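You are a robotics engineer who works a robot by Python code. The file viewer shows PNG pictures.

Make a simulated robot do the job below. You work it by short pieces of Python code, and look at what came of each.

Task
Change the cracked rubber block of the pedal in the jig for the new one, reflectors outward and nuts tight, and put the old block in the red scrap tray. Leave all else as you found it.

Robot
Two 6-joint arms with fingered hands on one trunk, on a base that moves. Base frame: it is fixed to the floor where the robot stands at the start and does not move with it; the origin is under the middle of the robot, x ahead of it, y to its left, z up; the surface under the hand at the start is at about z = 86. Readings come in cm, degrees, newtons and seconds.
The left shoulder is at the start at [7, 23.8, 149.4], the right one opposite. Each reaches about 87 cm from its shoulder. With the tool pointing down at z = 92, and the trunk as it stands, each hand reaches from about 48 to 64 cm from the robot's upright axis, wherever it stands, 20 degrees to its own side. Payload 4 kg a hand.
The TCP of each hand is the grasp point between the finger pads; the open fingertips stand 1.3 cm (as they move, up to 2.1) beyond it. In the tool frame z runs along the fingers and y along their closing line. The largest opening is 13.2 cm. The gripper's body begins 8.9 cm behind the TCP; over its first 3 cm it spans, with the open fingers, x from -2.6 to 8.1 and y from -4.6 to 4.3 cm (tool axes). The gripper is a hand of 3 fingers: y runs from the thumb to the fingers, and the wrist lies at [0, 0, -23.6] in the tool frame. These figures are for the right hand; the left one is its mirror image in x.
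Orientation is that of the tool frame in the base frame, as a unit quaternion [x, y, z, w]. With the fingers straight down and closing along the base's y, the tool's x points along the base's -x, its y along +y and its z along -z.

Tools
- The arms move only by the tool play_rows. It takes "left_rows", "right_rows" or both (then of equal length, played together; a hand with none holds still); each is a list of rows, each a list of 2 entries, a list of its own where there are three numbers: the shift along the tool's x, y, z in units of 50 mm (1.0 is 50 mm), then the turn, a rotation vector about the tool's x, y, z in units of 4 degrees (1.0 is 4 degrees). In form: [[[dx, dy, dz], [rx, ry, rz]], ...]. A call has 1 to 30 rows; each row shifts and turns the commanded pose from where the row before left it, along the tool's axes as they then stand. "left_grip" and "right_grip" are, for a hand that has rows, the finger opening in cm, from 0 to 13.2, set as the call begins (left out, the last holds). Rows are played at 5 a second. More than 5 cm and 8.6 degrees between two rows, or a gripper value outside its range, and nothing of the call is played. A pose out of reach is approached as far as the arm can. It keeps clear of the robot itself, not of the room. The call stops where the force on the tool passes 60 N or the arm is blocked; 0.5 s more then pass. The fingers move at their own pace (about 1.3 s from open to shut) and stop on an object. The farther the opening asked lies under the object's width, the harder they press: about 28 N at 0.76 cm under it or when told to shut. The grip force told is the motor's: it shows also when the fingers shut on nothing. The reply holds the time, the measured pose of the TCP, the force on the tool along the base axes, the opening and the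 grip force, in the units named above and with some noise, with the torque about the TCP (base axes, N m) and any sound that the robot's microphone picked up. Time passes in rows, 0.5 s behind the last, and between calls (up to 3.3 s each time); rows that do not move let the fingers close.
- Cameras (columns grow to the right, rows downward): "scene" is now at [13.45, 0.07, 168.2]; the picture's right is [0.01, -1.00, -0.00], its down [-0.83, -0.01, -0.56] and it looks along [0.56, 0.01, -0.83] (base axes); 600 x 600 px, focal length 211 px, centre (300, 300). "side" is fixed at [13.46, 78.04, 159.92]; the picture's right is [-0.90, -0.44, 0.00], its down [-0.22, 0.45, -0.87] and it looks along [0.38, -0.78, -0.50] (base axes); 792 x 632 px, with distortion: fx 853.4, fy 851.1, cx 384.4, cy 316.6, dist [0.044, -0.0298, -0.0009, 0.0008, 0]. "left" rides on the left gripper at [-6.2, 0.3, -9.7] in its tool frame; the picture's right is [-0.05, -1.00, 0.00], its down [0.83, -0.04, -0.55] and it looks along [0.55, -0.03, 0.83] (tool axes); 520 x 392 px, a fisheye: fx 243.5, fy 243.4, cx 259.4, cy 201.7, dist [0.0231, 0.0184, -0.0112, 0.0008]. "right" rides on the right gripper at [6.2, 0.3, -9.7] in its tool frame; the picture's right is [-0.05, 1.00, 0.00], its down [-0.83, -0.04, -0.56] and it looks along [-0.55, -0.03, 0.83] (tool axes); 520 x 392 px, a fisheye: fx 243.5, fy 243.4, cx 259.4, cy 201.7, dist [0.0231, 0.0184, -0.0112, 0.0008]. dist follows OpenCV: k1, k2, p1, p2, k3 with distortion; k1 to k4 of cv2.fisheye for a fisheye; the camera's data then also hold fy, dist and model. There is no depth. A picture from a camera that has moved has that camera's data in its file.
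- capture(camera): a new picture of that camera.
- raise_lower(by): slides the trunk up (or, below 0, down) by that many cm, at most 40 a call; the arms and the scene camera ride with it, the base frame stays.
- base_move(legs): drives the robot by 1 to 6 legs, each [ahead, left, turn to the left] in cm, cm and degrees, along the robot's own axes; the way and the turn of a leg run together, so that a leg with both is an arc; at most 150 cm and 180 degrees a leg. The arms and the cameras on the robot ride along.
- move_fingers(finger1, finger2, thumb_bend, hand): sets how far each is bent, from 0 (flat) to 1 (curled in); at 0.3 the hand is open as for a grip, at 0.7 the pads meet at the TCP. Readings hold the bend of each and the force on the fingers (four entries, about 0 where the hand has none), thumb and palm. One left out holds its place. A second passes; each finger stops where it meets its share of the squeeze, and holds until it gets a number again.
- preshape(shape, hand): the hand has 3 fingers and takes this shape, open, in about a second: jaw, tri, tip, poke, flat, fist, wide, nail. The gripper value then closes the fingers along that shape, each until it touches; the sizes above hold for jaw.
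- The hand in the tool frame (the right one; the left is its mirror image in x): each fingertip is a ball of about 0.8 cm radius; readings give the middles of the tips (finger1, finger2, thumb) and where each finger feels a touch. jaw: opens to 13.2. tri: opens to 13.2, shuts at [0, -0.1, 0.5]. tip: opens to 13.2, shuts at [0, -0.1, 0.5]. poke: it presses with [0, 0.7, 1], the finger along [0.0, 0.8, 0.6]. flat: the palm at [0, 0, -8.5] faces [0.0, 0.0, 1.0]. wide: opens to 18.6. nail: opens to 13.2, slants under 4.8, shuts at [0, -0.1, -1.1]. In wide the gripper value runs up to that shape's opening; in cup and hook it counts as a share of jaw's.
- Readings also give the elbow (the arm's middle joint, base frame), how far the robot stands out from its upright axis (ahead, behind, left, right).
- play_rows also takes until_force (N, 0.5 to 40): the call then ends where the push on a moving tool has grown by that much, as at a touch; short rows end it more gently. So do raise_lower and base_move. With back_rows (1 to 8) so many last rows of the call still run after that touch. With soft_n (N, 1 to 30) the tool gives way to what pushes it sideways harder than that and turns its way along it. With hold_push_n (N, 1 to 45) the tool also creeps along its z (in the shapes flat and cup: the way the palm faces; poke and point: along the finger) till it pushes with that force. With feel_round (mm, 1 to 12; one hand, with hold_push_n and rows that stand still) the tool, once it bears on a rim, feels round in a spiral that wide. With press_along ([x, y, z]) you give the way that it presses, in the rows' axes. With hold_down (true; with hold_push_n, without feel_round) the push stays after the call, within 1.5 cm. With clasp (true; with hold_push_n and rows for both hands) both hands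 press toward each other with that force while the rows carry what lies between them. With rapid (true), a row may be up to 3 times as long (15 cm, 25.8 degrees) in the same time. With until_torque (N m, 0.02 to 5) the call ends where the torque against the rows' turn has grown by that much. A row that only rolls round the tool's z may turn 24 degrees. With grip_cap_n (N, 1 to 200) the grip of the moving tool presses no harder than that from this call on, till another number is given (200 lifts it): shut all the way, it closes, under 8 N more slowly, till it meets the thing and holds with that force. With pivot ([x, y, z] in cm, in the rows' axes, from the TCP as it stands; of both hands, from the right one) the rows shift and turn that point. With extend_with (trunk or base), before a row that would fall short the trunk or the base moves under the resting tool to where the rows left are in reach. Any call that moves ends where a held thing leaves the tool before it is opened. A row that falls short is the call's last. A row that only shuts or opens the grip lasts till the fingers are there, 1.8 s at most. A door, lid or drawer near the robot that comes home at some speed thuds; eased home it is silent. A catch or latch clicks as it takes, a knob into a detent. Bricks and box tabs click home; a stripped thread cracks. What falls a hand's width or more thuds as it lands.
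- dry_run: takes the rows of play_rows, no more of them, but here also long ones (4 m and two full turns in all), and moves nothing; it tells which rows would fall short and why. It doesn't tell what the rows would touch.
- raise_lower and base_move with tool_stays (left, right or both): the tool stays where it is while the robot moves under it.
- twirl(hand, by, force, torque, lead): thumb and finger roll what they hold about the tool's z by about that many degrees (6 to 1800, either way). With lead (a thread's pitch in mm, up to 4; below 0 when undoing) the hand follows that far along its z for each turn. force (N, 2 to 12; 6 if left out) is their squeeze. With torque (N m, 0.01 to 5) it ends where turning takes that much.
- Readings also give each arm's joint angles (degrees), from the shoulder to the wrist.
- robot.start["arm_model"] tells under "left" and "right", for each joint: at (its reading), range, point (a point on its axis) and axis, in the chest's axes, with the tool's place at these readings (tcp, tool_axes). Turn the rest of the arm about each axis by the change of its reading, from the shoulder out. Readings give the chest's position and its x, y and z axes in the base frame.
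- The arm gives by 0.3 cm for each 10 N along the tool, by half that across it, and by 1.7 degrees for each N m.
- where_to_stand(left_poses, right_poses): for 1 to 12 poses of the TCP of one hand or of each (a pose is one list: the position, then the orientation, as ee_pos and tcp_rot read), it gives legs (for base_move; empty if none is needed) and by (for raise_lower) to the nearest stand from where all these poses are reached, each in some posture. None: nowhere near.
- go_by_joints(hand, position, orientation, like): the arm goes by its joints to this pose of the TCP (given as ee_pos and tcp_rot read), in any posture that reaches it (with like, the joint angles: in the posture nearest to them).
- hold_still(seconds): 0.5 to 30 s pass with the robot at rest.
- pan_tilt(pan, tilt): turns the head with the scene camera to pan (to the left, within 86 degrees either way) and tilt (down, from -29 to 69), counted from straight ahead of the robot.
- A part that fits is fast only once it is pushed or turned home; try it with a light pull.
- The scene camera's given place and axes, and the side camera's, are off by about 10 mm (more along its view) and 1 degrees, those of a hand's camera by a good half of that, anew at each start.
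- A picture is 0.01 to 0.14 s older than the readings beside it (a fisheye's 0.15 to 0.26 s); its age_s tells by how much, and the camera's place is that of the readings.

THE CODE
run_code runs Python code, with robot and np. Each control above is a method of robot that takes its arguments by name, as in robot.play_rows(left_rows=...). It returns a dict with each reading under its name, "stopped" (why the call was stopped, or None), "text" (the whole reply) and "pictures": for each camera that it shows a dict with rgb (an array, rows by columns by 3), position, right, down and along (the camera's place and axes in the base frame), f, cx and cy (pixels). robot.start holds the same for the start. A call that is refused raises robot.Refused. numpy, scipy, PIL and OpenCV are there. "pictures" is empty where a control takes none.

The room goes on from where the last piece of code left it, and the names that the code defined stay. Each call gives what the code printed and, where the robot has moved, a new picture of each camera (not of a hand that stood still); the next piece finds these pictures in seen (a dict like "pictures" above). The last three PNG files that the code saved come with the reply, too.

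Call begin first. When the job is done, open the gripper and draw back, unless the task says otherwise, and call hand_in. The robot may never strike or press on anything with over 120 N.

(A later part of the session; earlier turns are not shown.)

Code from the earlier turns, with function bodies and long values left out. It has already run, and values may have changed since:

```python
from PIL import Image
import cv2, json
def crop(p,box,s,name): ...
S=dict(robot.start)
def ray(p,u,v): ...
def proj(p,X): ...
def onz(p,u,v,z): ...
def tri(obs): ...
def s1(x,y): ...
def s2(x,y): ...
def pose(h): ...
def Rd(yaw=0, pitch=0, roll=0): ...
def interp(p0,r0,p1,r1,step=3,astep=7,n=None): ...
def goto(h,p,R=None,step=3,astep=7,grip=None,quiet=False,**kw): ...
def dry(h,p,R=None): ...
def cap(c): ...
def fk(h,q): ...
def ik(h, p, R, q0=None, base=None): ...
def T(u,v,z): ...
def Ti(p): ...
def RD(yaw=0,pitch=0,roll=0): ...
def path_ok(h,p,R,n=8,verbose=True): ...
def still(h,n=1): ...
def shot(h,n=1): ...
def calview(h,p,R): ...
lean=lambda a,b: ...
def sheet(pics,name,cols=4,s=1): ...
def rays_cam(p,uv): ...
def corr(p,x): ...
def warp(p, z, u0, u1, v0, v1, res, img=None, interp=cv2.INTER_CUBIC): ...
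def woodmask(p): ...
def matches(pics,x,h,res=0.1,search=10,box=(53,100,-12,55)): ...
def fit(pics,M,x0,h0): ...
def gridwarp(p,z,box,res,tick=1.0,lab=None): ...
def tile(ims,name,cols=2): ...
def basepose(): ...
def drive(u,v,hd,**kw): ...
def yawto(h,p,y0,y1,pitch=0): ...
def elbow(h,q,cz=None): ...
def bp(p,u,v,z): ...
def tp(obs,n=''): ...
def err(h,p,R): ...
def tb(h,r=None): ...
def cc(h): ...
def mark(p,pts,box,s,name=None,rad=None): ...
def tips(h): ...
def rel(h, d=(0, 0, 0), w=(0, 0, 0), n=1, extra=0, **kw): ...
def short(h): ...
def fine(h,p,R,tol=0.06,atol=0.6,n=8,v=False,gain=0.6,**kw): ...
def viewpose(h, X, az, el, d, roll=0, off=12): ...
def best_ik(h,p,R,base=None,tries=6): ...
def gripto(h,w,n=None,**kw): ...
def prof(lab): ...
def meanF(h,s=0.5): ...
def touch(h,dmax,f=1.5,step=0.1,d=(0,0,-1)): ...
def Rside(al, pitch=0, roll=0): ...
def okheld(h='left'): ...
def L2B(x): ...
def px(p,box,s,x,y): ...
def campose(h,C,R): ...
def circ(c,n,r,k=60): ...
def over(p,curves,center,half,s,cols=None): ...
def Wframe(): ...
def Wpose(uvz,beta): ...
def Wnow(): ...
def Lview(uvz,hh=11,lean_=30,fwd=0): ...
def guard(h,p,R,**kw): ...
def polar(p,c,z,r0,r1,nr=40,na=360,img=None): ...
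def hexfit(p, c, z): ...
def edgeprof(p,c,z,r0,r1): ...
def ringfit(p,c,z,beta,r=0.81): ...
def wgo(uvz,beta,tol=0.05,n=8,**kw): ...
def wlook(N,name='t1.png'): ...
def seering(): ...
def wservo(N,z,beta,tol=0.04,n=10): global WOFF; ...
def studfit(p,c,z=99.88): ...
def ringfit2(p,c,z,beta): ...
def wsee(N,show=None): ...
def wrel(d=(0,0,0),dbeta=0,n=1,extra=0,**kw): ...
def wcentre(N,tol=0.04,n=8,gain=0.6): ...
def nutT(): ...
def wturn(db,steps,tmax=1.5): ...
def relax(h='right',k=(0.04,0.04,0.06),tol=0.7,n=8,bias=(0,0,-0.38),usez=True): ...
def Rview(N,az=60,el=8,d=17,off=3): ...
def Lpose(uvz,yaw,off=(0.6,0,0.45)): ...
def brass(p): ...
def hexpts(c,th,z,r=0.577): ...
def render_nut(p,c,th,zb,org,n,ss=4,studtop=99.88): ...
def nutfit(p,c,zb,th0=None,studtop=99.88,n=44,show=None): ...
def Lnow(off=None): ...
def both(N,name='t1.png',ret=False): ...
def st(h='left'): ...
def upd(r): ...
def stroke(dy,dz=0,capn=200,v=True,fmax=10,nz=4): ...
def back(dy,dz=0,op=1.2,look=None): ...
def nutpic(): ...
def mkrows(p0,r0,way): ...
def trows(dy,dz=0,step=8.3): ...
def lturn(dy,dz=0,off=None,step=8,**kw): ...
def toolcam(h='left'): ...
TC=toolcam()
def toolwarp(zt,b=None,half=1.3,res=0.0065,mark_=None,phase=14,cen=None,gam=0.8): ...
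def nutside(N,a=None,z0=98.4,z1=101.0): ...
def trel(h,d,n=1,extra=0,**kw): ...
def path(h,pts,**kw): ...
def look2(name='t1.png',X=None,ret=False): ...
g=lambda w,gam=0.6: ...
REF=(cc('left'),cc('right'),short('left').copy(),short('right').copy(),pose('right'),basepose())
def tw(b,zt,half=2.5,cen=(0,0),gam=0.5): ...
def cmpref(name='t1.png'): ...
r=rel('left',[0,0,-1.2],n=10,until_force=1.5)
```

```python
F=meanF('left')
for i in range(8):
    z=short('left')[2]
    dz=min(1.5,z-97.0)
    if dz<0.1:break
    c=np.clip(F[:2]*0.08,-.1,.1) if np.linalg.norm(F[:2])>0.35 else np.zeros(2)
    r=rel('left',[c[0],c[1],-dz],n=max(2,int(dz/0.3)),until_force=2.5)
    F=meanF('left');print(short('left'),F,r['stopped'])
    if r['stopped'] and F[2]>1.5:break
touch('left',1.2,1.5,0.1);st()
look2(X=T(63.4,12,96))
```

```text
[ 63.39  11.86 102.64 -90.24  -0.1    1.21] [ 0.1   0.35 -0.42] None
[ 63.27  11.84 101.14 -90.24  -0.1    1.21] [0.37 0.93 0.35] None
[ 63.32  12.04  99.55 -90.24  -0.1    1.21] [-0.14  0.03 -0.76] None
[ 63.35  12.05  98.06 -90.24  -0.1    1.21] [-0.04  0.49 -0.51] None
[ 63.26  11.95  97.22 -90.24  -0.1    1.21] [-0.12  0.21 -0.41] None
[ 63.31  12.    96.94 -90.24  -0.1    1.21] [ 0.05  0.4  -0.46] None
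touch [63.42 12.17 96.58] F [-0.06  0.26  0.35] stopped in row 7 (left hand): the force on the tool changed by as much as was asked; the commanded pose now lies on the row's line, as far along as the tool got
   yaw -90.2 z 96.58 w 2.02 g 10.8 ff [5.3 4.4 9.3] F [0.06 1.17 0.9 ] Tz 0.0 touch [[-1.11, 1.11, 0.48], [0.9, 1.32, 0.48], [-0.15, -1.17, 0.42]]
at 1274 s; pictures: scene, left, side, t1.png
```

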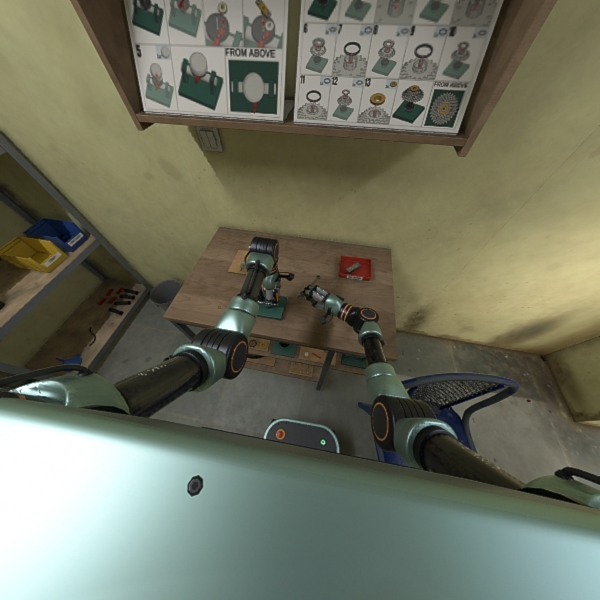

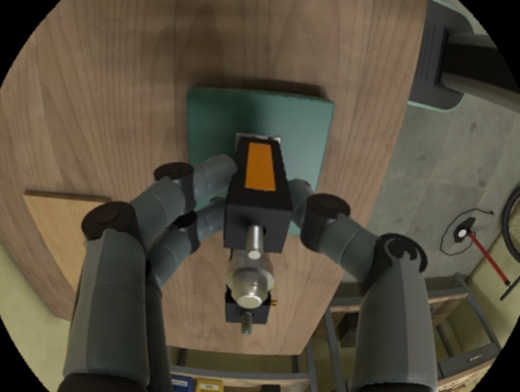

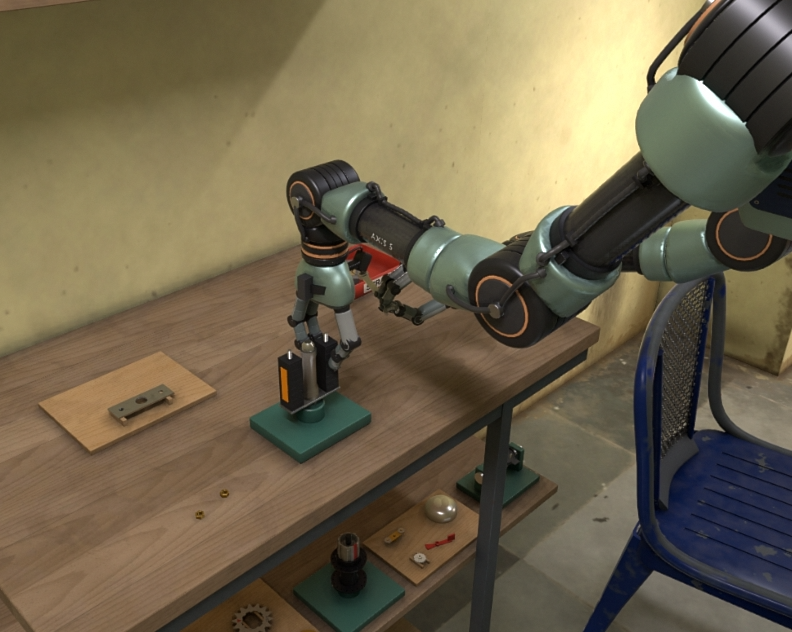

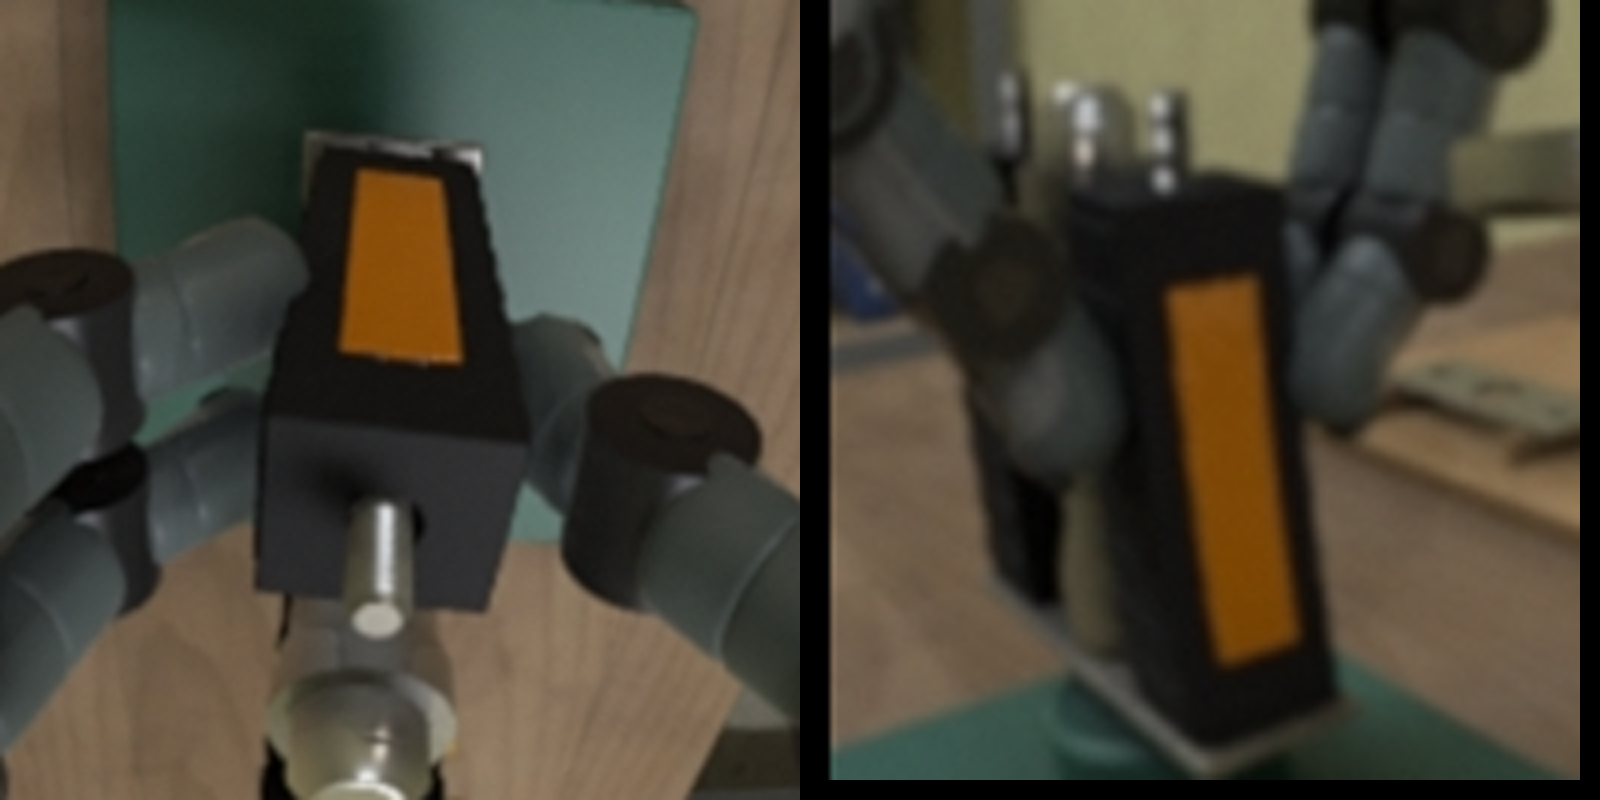

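```python
rel('left',[0.03,0,0.03],w=[0,0,2.2],n=2)
gripto('left',2.8,4);gripto('left',4.6,4,grip_cap_n=200);st()
rel('left',[0,0,5.5],n=5,until_force=3)
guard('left',T(63.45,15,104),RD(-91.6),quiet=True)
upd(robot.hold_still(seconds=.5))
b=cc('left');a=cc('right')
tile([g(gridwarp(b,98.63,(60.5,66.5,9,21),0.015)),g(np.ascontiguousarray(np.rot90(over(a,[],T(63.5,14,95.5),100,4))))],'t1.png',2)
```

```text
yaw -88.0 z 96.56 w 4.57 g 0.1 ff [0.1 0.1 0. ] F [ 0.6  -0.24  0.5 ] Tz -0.04 touch None
at 1283 s; pictures: scene, left, side, t1.png
```

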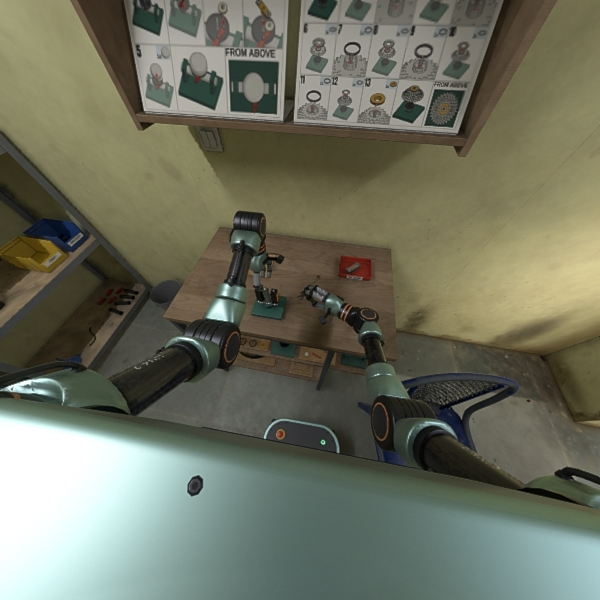

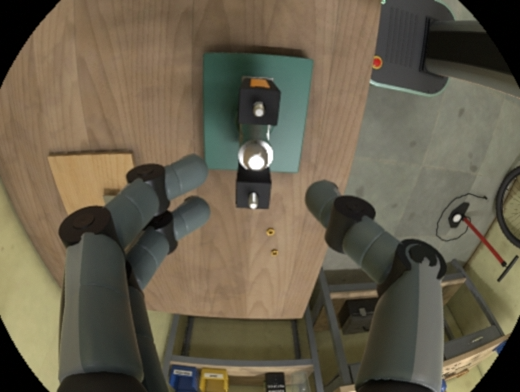

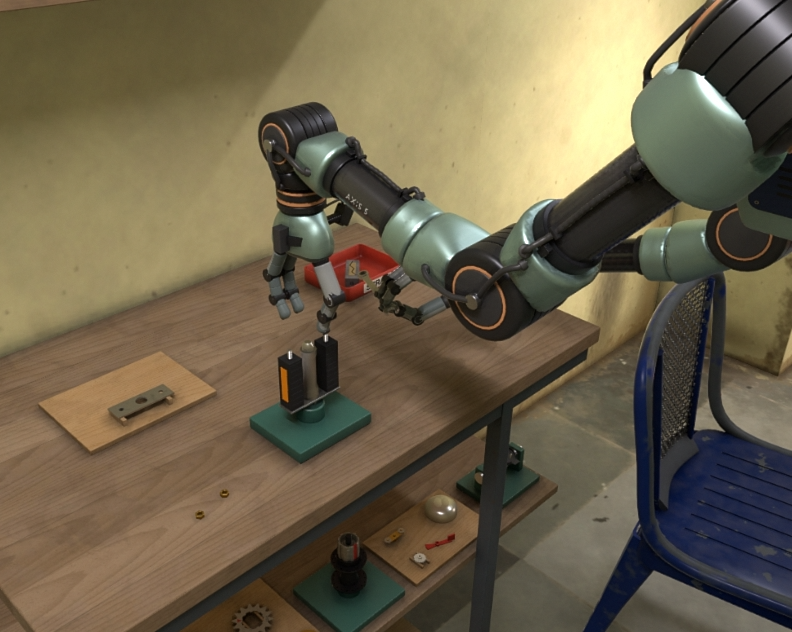

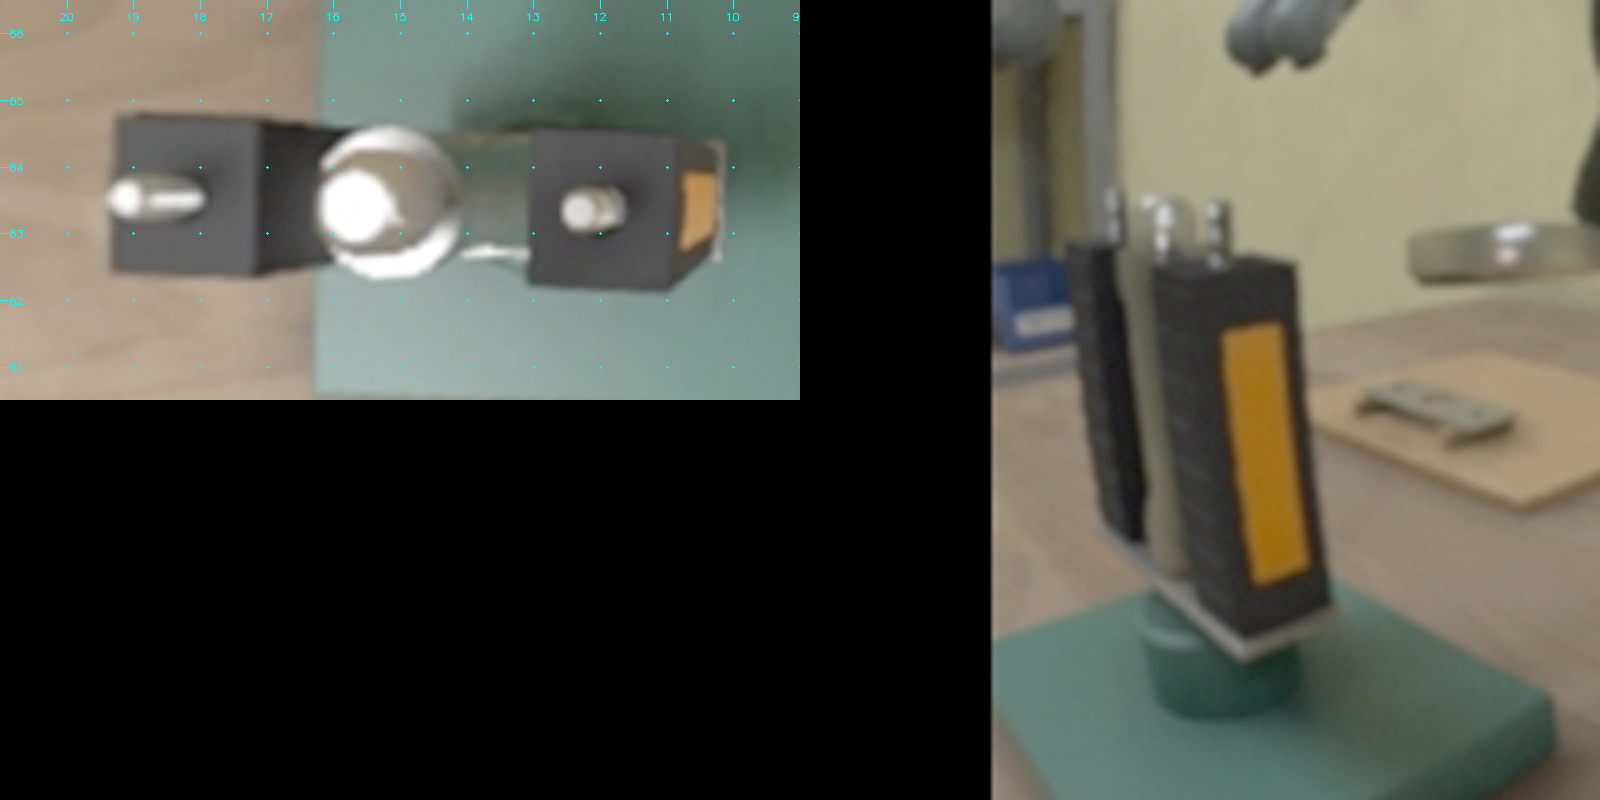

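```python
guard('left',T(65.5,26,104),RD(-91.9),quiet=True)
r=upd(robot.raise_lower(by=-4));print(r['stopped'])
drive(21.5,-3.0,0)
print(short('left'),short('right'))
guard('left',T(83.1,29.35,91.2),RD(-91.9),quiet=True)
upd(robot.hold_still(seconds=.5));print(short('left'))
b=cc('left')
tile([tw(b,short('left')[2]-88.15,half=5,gam=.9),gridwarp(b,88.15,(78.5,87.5,24,35),0.015)],'t1.png',2)
```

```text
None
base [20.97 -3.36  0.  ] None chest [20.12, -9.37, 141.45]
[ 82.55  28.71 100.07 -92.38  -0.21   0.29] [ 80.42   2.33  95.96 -27.02  -0.76  82.35]
[ 83.07  29.33  91.3  -91.96  -0.03   0.16]
at 1296 s; pictures: scene, right, left, side, t1.png
```

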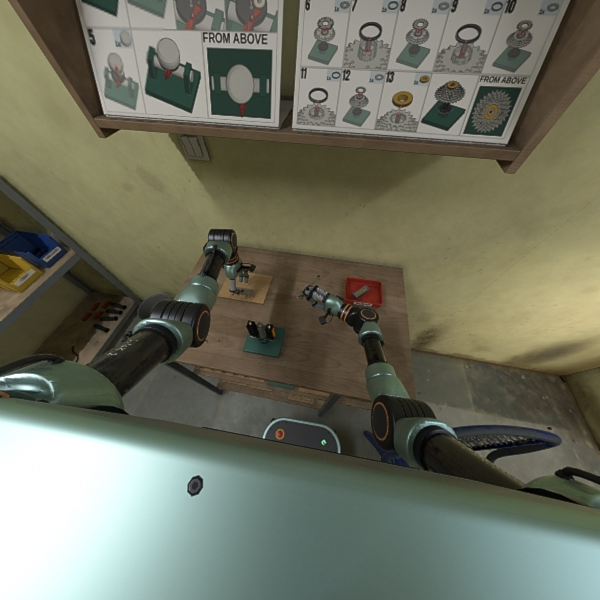

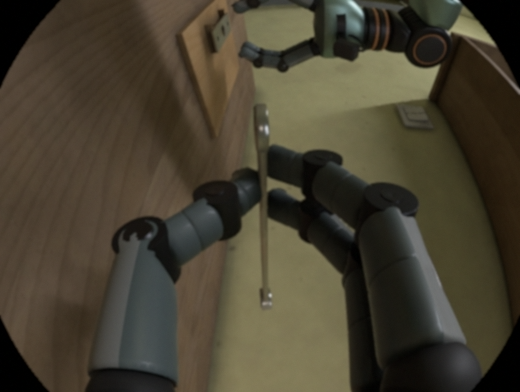

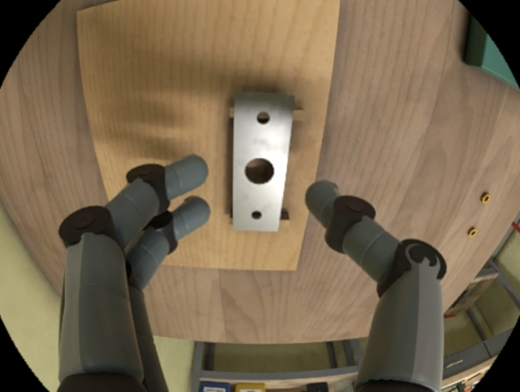

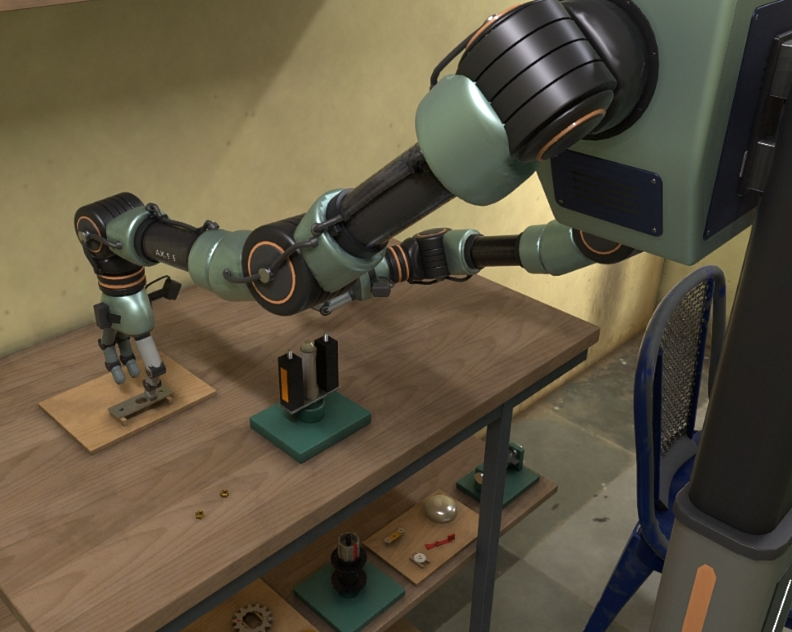

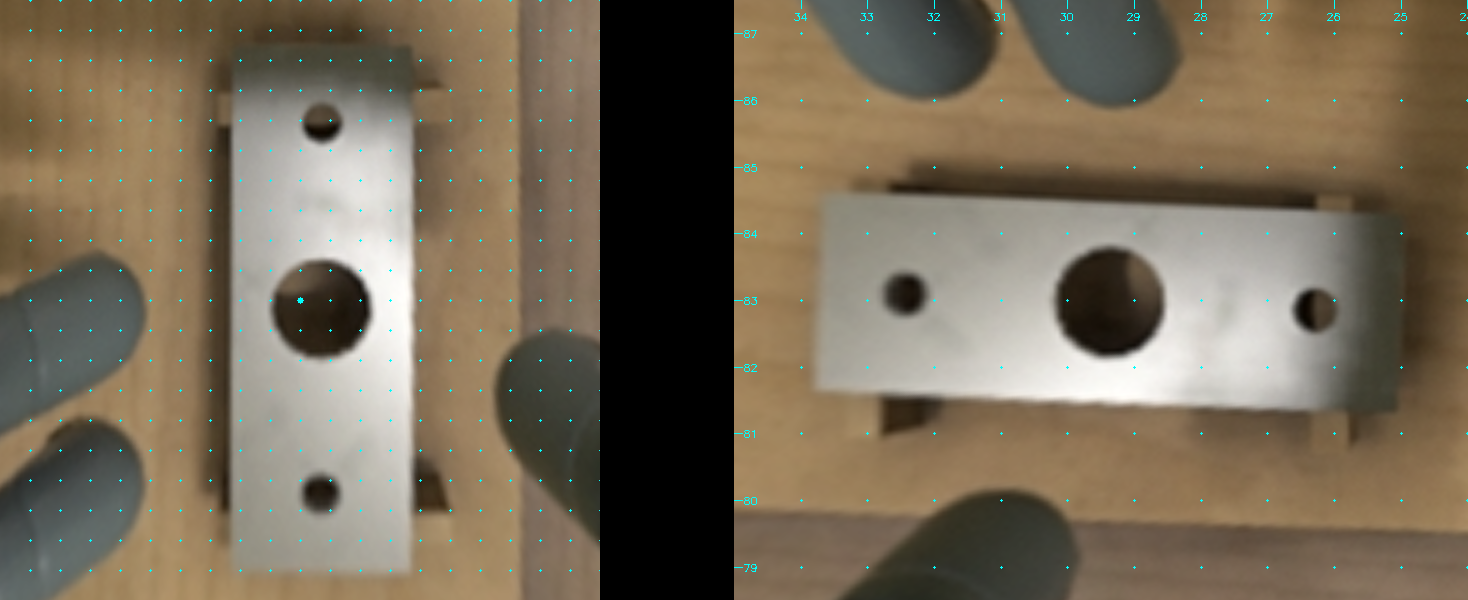

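```python
p,R=pose('left');d=Ti(R.apply([0,-0.1,0]))
rel('left',[d[0],d[1],-2.4],n=4,until_force=3)
touch('left',1.0,1.3,0.1)
rel('left',[0,0,0.1],n=1);print(short('left'))
gripto('left',3.5,4);b0=cc('left')
gripto('left',2.5,8,grip_cap_n=7);st();print(S['left_fingertips'])
b=cc('left');a=cc('right')
tile([mark(b0,[],(190,90,330,290),3),mark(b,[],(190,90,330,290),3),np.ascontiguousarray(np.rot90(over(a,[],T(82.7,29.7,88),40,7)))],'t1.png',3)
```

```text
touch [82.99 29.3  88.37] F [ 0.09 -0.05 -0.09] stopped in row 6 (left hand): the force on the tool changed by as much as was asked; the commanded pose now lies on the row's line, as far along as the tool got
[ 82.95  29.18  88.44 -91.96   0.07   0.09]
   yaw -92.0 z 88.43 w 2.73 g 6.9 ff [3.  2.9 5.8] F [-0.23  0.77 -0.4 ] Tz 0.02 touch [[-1.08, 1.53, 0.52], [1.24, 1.49, 0.53], [-0.01, -1.48, 0.45]]
[[-1.2, 2.04, 0.37], [1.16, 2.09, 0.5], [0.04, -2.21, 0.39]]
at 1303 s; pictures: scene, left, side, t1.png
```

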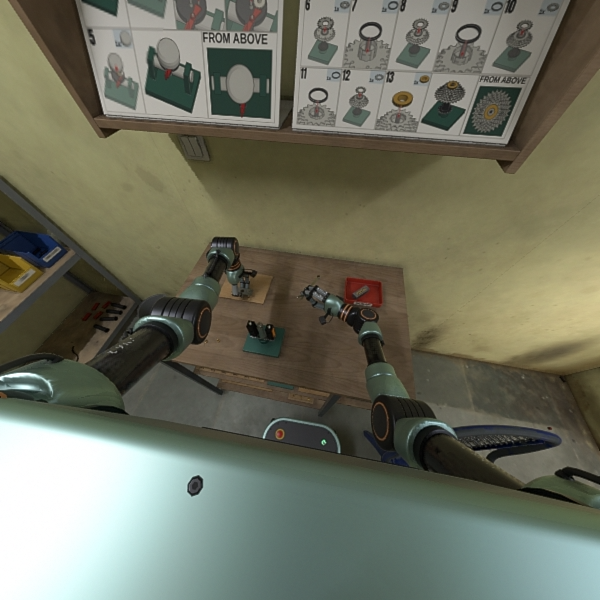

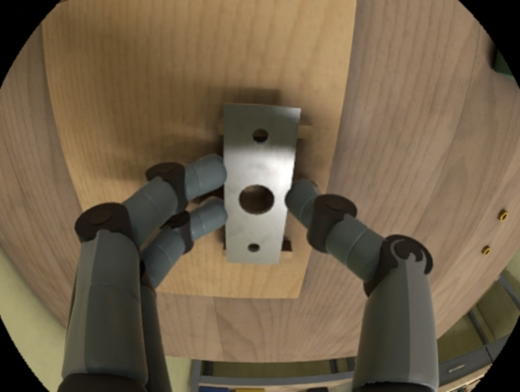

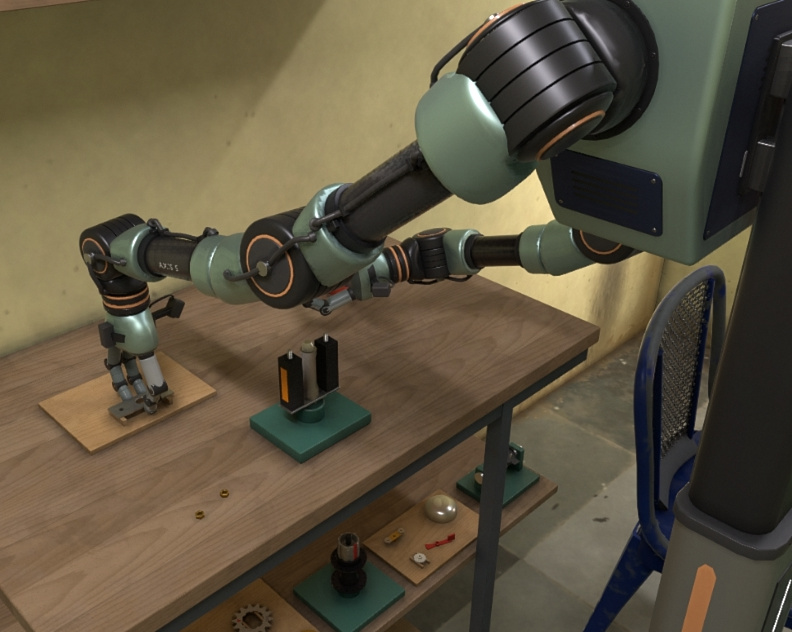

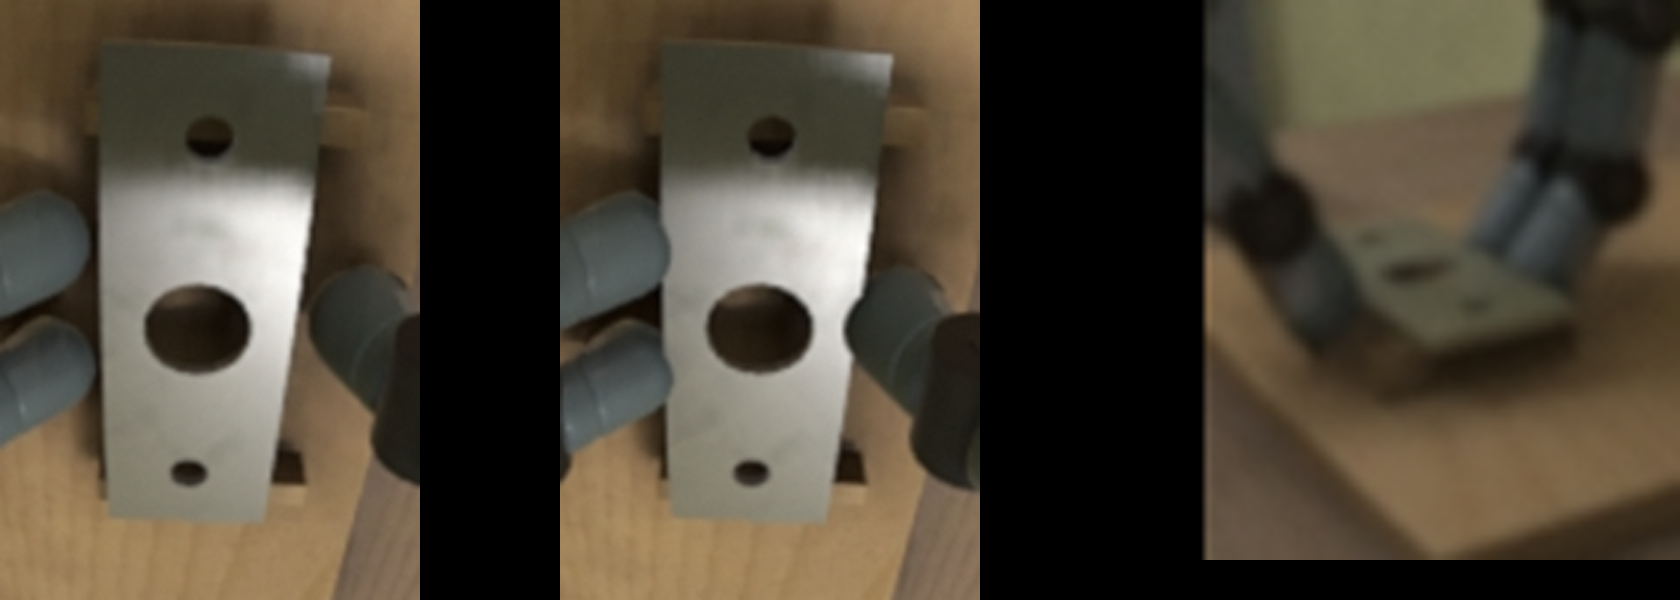

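```python
PG0=b
rel('left',[0,0,0.6],n=3);upd(robot.hold_still(seconds=1));b1=cc('left');st()
upd(robot.hold_still(seconds=10));b2=cc('left');st()
def holes(b,v=True):
    # hole centres of held plate in raw pixels
    im=np.asarray(b['rgb']).astype(float).mean(2);out=[]
    return out
tile([mark(x,[],(210,90,310,275),4) for x in (PG0,b1,b2)],'t1.png',3)
```

```text
yaw -92.0 z 89.04 w 2.7 g 6.9 ff [3.  2.9 5.7] F [-0.82  0.27 -0.6 ] Tz -0.03 touch [[-1.12, 1.54, 0.48], [1.21, 1.57, 0.48], [0.04, -1.47, 0.39]]
   yaw -92.0 z 89.03 w 2.77 g 6.9 ff [2.9 2.7 5.6] F [-0.04 -0.22  0.3 ] Tz 0.03 touch [[-1.09, 1.33, 0.47], [1.17, 1.55, 0.47], [0.0, -1.61, 0.37]]
at 1315 s; pictures: scene, left, side, t1.png
```

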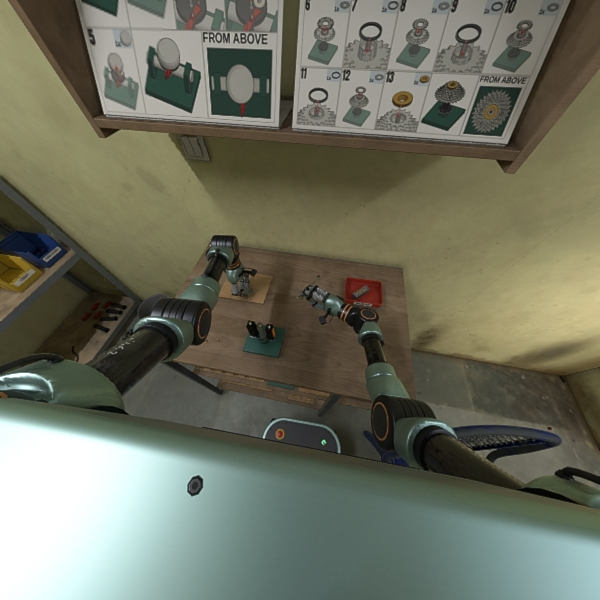

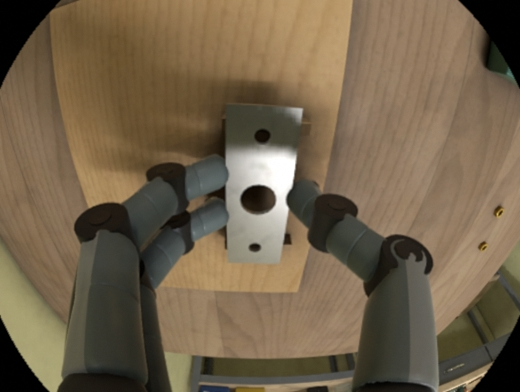

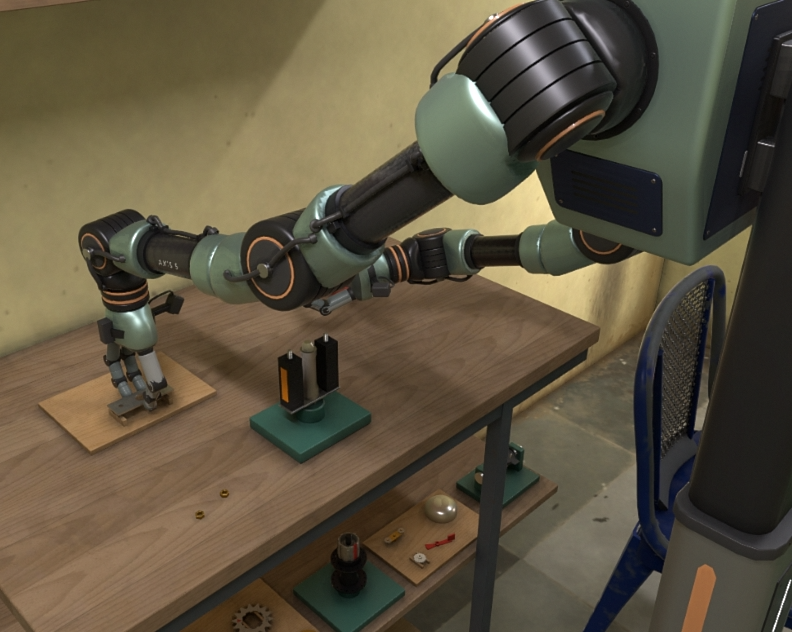

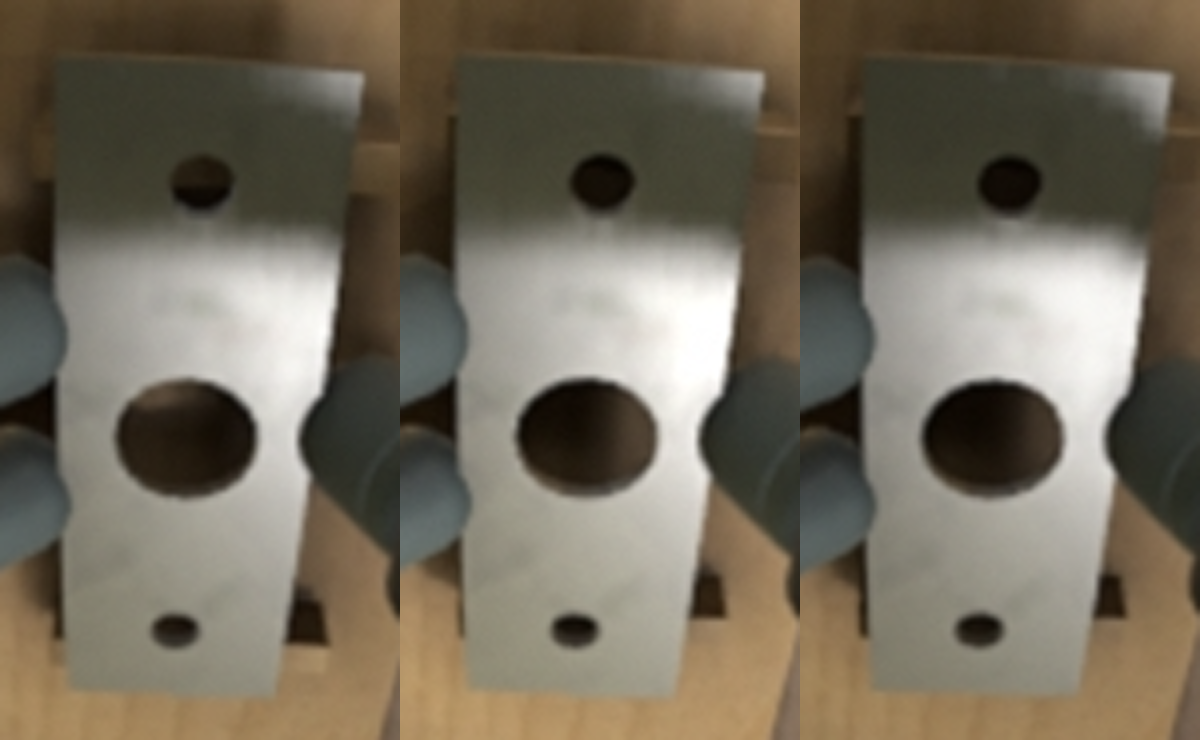

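```python
rel('left',[0,0,4],n=4)
drive(4.42,-5.91,0)
r=upd(robot.raise_lower(by=4));print(r['stopped'],short('left'),short('right'));st()
h=short('left')
path('left',[(T(h[0],h[1],102.5),RD(-91.8),2.0),(T(63.5,17.0,102.5),RD(-91.8),2.0),(T(63.5,15.1,101.3),RD(-91.8),0.7)])
upd(robot.hold_still(seconds=.5));print(short('left'));st()
def plook(name='t1.png'):
    a=cc('right');b=cc('left')
    tile([g(mark(b,[],(210,90,310,275),4),.9),g(mark(b,[],(243,115,283,155),12),.8),g(np.ascontiguousarray(np.rot90(over(a,[],T(63.5,14.5,100),45,8))),.7)],name,3);return a,b
a,b=plook()
```

```text
base [ 5.38 -5.77 -0.3 ] None chest [3.46, -6.9, 141.38]
None [ 66.45  26.85  96.96 -92.12   0.07   0.09] [ 63.91  -0.05  99.97 -27.02  -0.76  82.35]
   yaw -92.1 z 96.96 w 2.64 g 6.1 ff [3.2 2.9 6. ] F [ 0.09 -0.29 -0.7 ] Tz -0.01 touch [[-1.07, 1.5, 0.55], [1.17, 1.52, 0.47], [-0.04, -1.51, 0.39]]
[ 63.61  15.   101.34 -91.55  -0.03   0.16]
   yaw -91.6 z 101.34 w 2.64 g 6.8 ff [3.1 2.9 6. ] F [ 0.61  0.4  -0.4 ] Tz -0.03 touch [[-1.14, 1.5, 0.51], [1.18, 1.47, 0.54], [0.09, -1.51, 0.39]]
at 1323 s; pictures: scene, right, left, side
```

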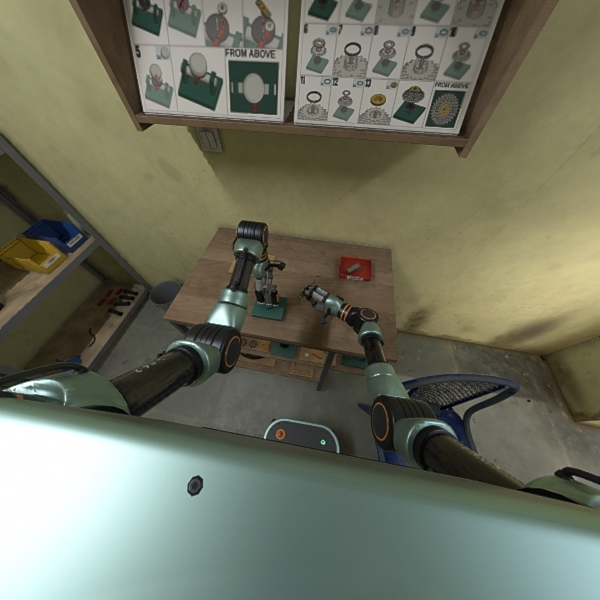

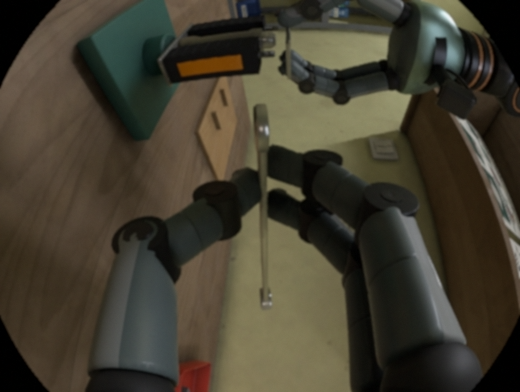

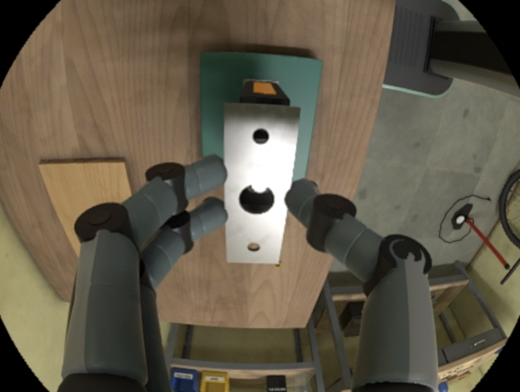

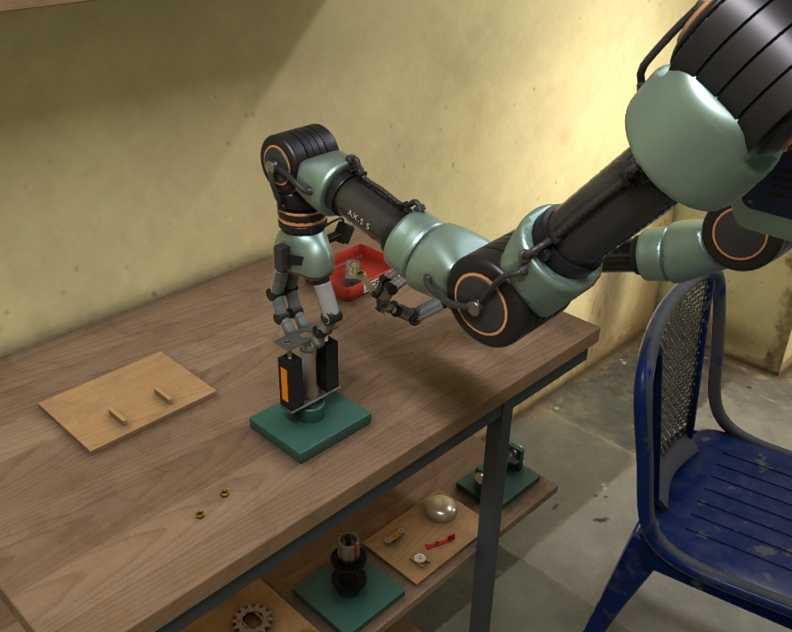

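```python
rel('left',[-0.08,0,-0.65],n=5,until_force=1.5)
upd(robot.hold_still(seconds=.5));print(short('left'));st()
a,b=plook('t2.png')
```

```text
[ 63.52  15.02 100.85 -91.55  -0.03   0.16]
   yaw -91.6 z 100.85 w 2.63 g 5.7 ff [2.7 2.6 5.3] F [ 0.84 -0.69 -0.1 ] Tz -0.06 touch [[-1.15, 1.5, 0.56], [1.21, 1.52, 0.5], [-0.01, -1.51, 0.38]]
at 1325 s; pictures: scene, left, side
```

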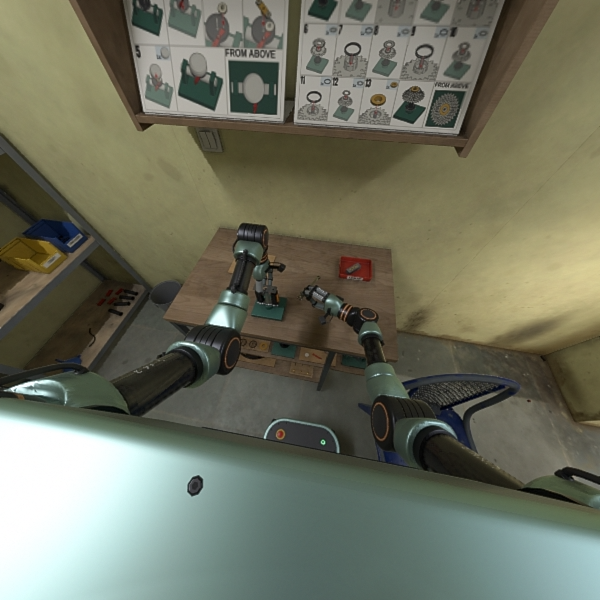

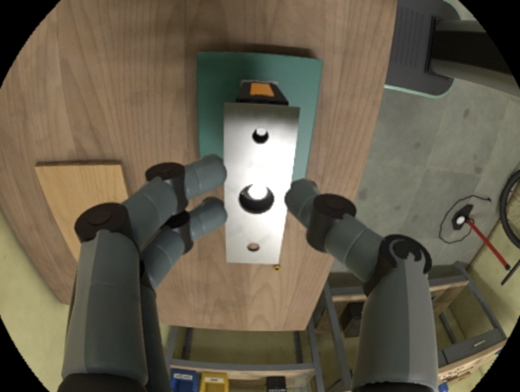

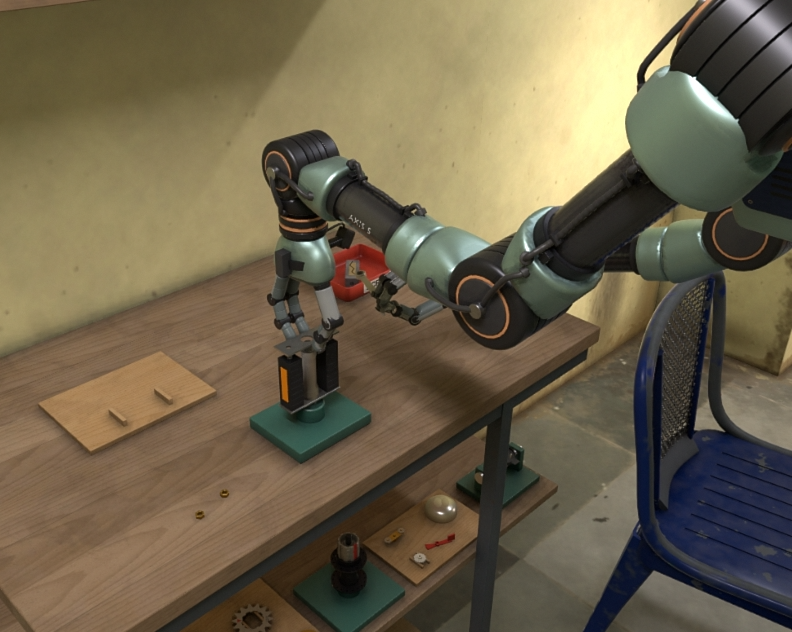

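```python
def plook(name='t1.png'):
    a=cc('right');b=cc('left');zs=short('left')[2]-99.88
    ims=[g(mark(b,[],(210,90,310,275),3),.9),g(mark(b,[],(241,115,281,155),14),.9),g(np.ascontiguousarray(np.rot90(over(a,[],T(63.5,14.5,100),35,8))),.7)]
    H=560;ims=[cv2.copyMakeBorder(i,0,H-i.shape[0],0,0,0) for i in ims]
    Image.fromarray(np.hstack(ims)).save(name);return a,b
a,b=plook('t1.png')
zs=short('left')[2]-99.88
for X in ([-2.95,-0.28,0.3],[-2.95,-0.28,0.52],[-2.95,-0.28,zs],[0.15,-0.26,0.3],[0.15,-0.26,zs+.15]):
    print(X,(proj(TC,np.array(X))[0]-[241,115]+.5)*14+[300,0],proj(TC,np.array(X))[0])
```

```text
[-2.95, -0.28, 0.3] [615.96 278.64] [263.07 134.4 ]
[-2.95, -0.28, 0.52] [613.42 256.03] [262.89 132.79]
[-2.95, -0.28, np.float64(0.9699999999999989)] [608.5  212.53] [262.54 129.68]
[0.15, -0.26, 0.3] [ 548.67 1173.82] [258.26 198.34]
[0.15, -0.26, np.float64(1.1199999999999988)] [ 544.81 1047.96] [257.99 189.35]
at 1325 s; pictures: t1.png
```

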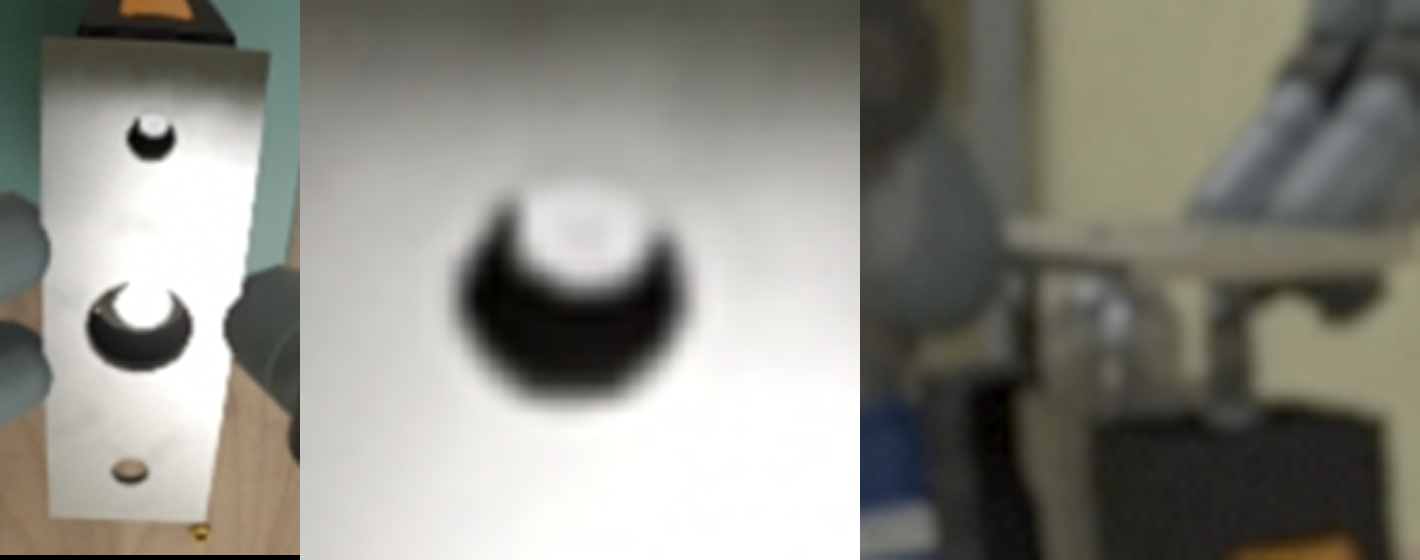

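```python
rel('left',[-0.075,-0.04,0],n=1)
r=rel('left',[0,0,-0.8],n=10,until_force=1.2);print(r['stopped'],short('left'),meanF('left'));st()
a,b=plook('t1.png')
```

```text
stopped in row 5 (left hand): the force on the tool changed by as much as was asked; the commanded pose now lies on the row's line, as far along as the tool got [ 63.52  14.89 100.51 -91.55  -0.03   0.16] [ 0.21 -0.52  0.09]
   yaw -91.6 z 100.5 w 2.65 g 5.1 ff [2.8 2.6 5.2] F [-0.38 -1.16  0.  ] Tz 0.0 touch [[-1.06, 1.5, 0.49], [1.19, 1.53, 0.57], [0.02, -1.57, 0.36]]
at 1328 s; pictures: scene, left, side, t1.png
```

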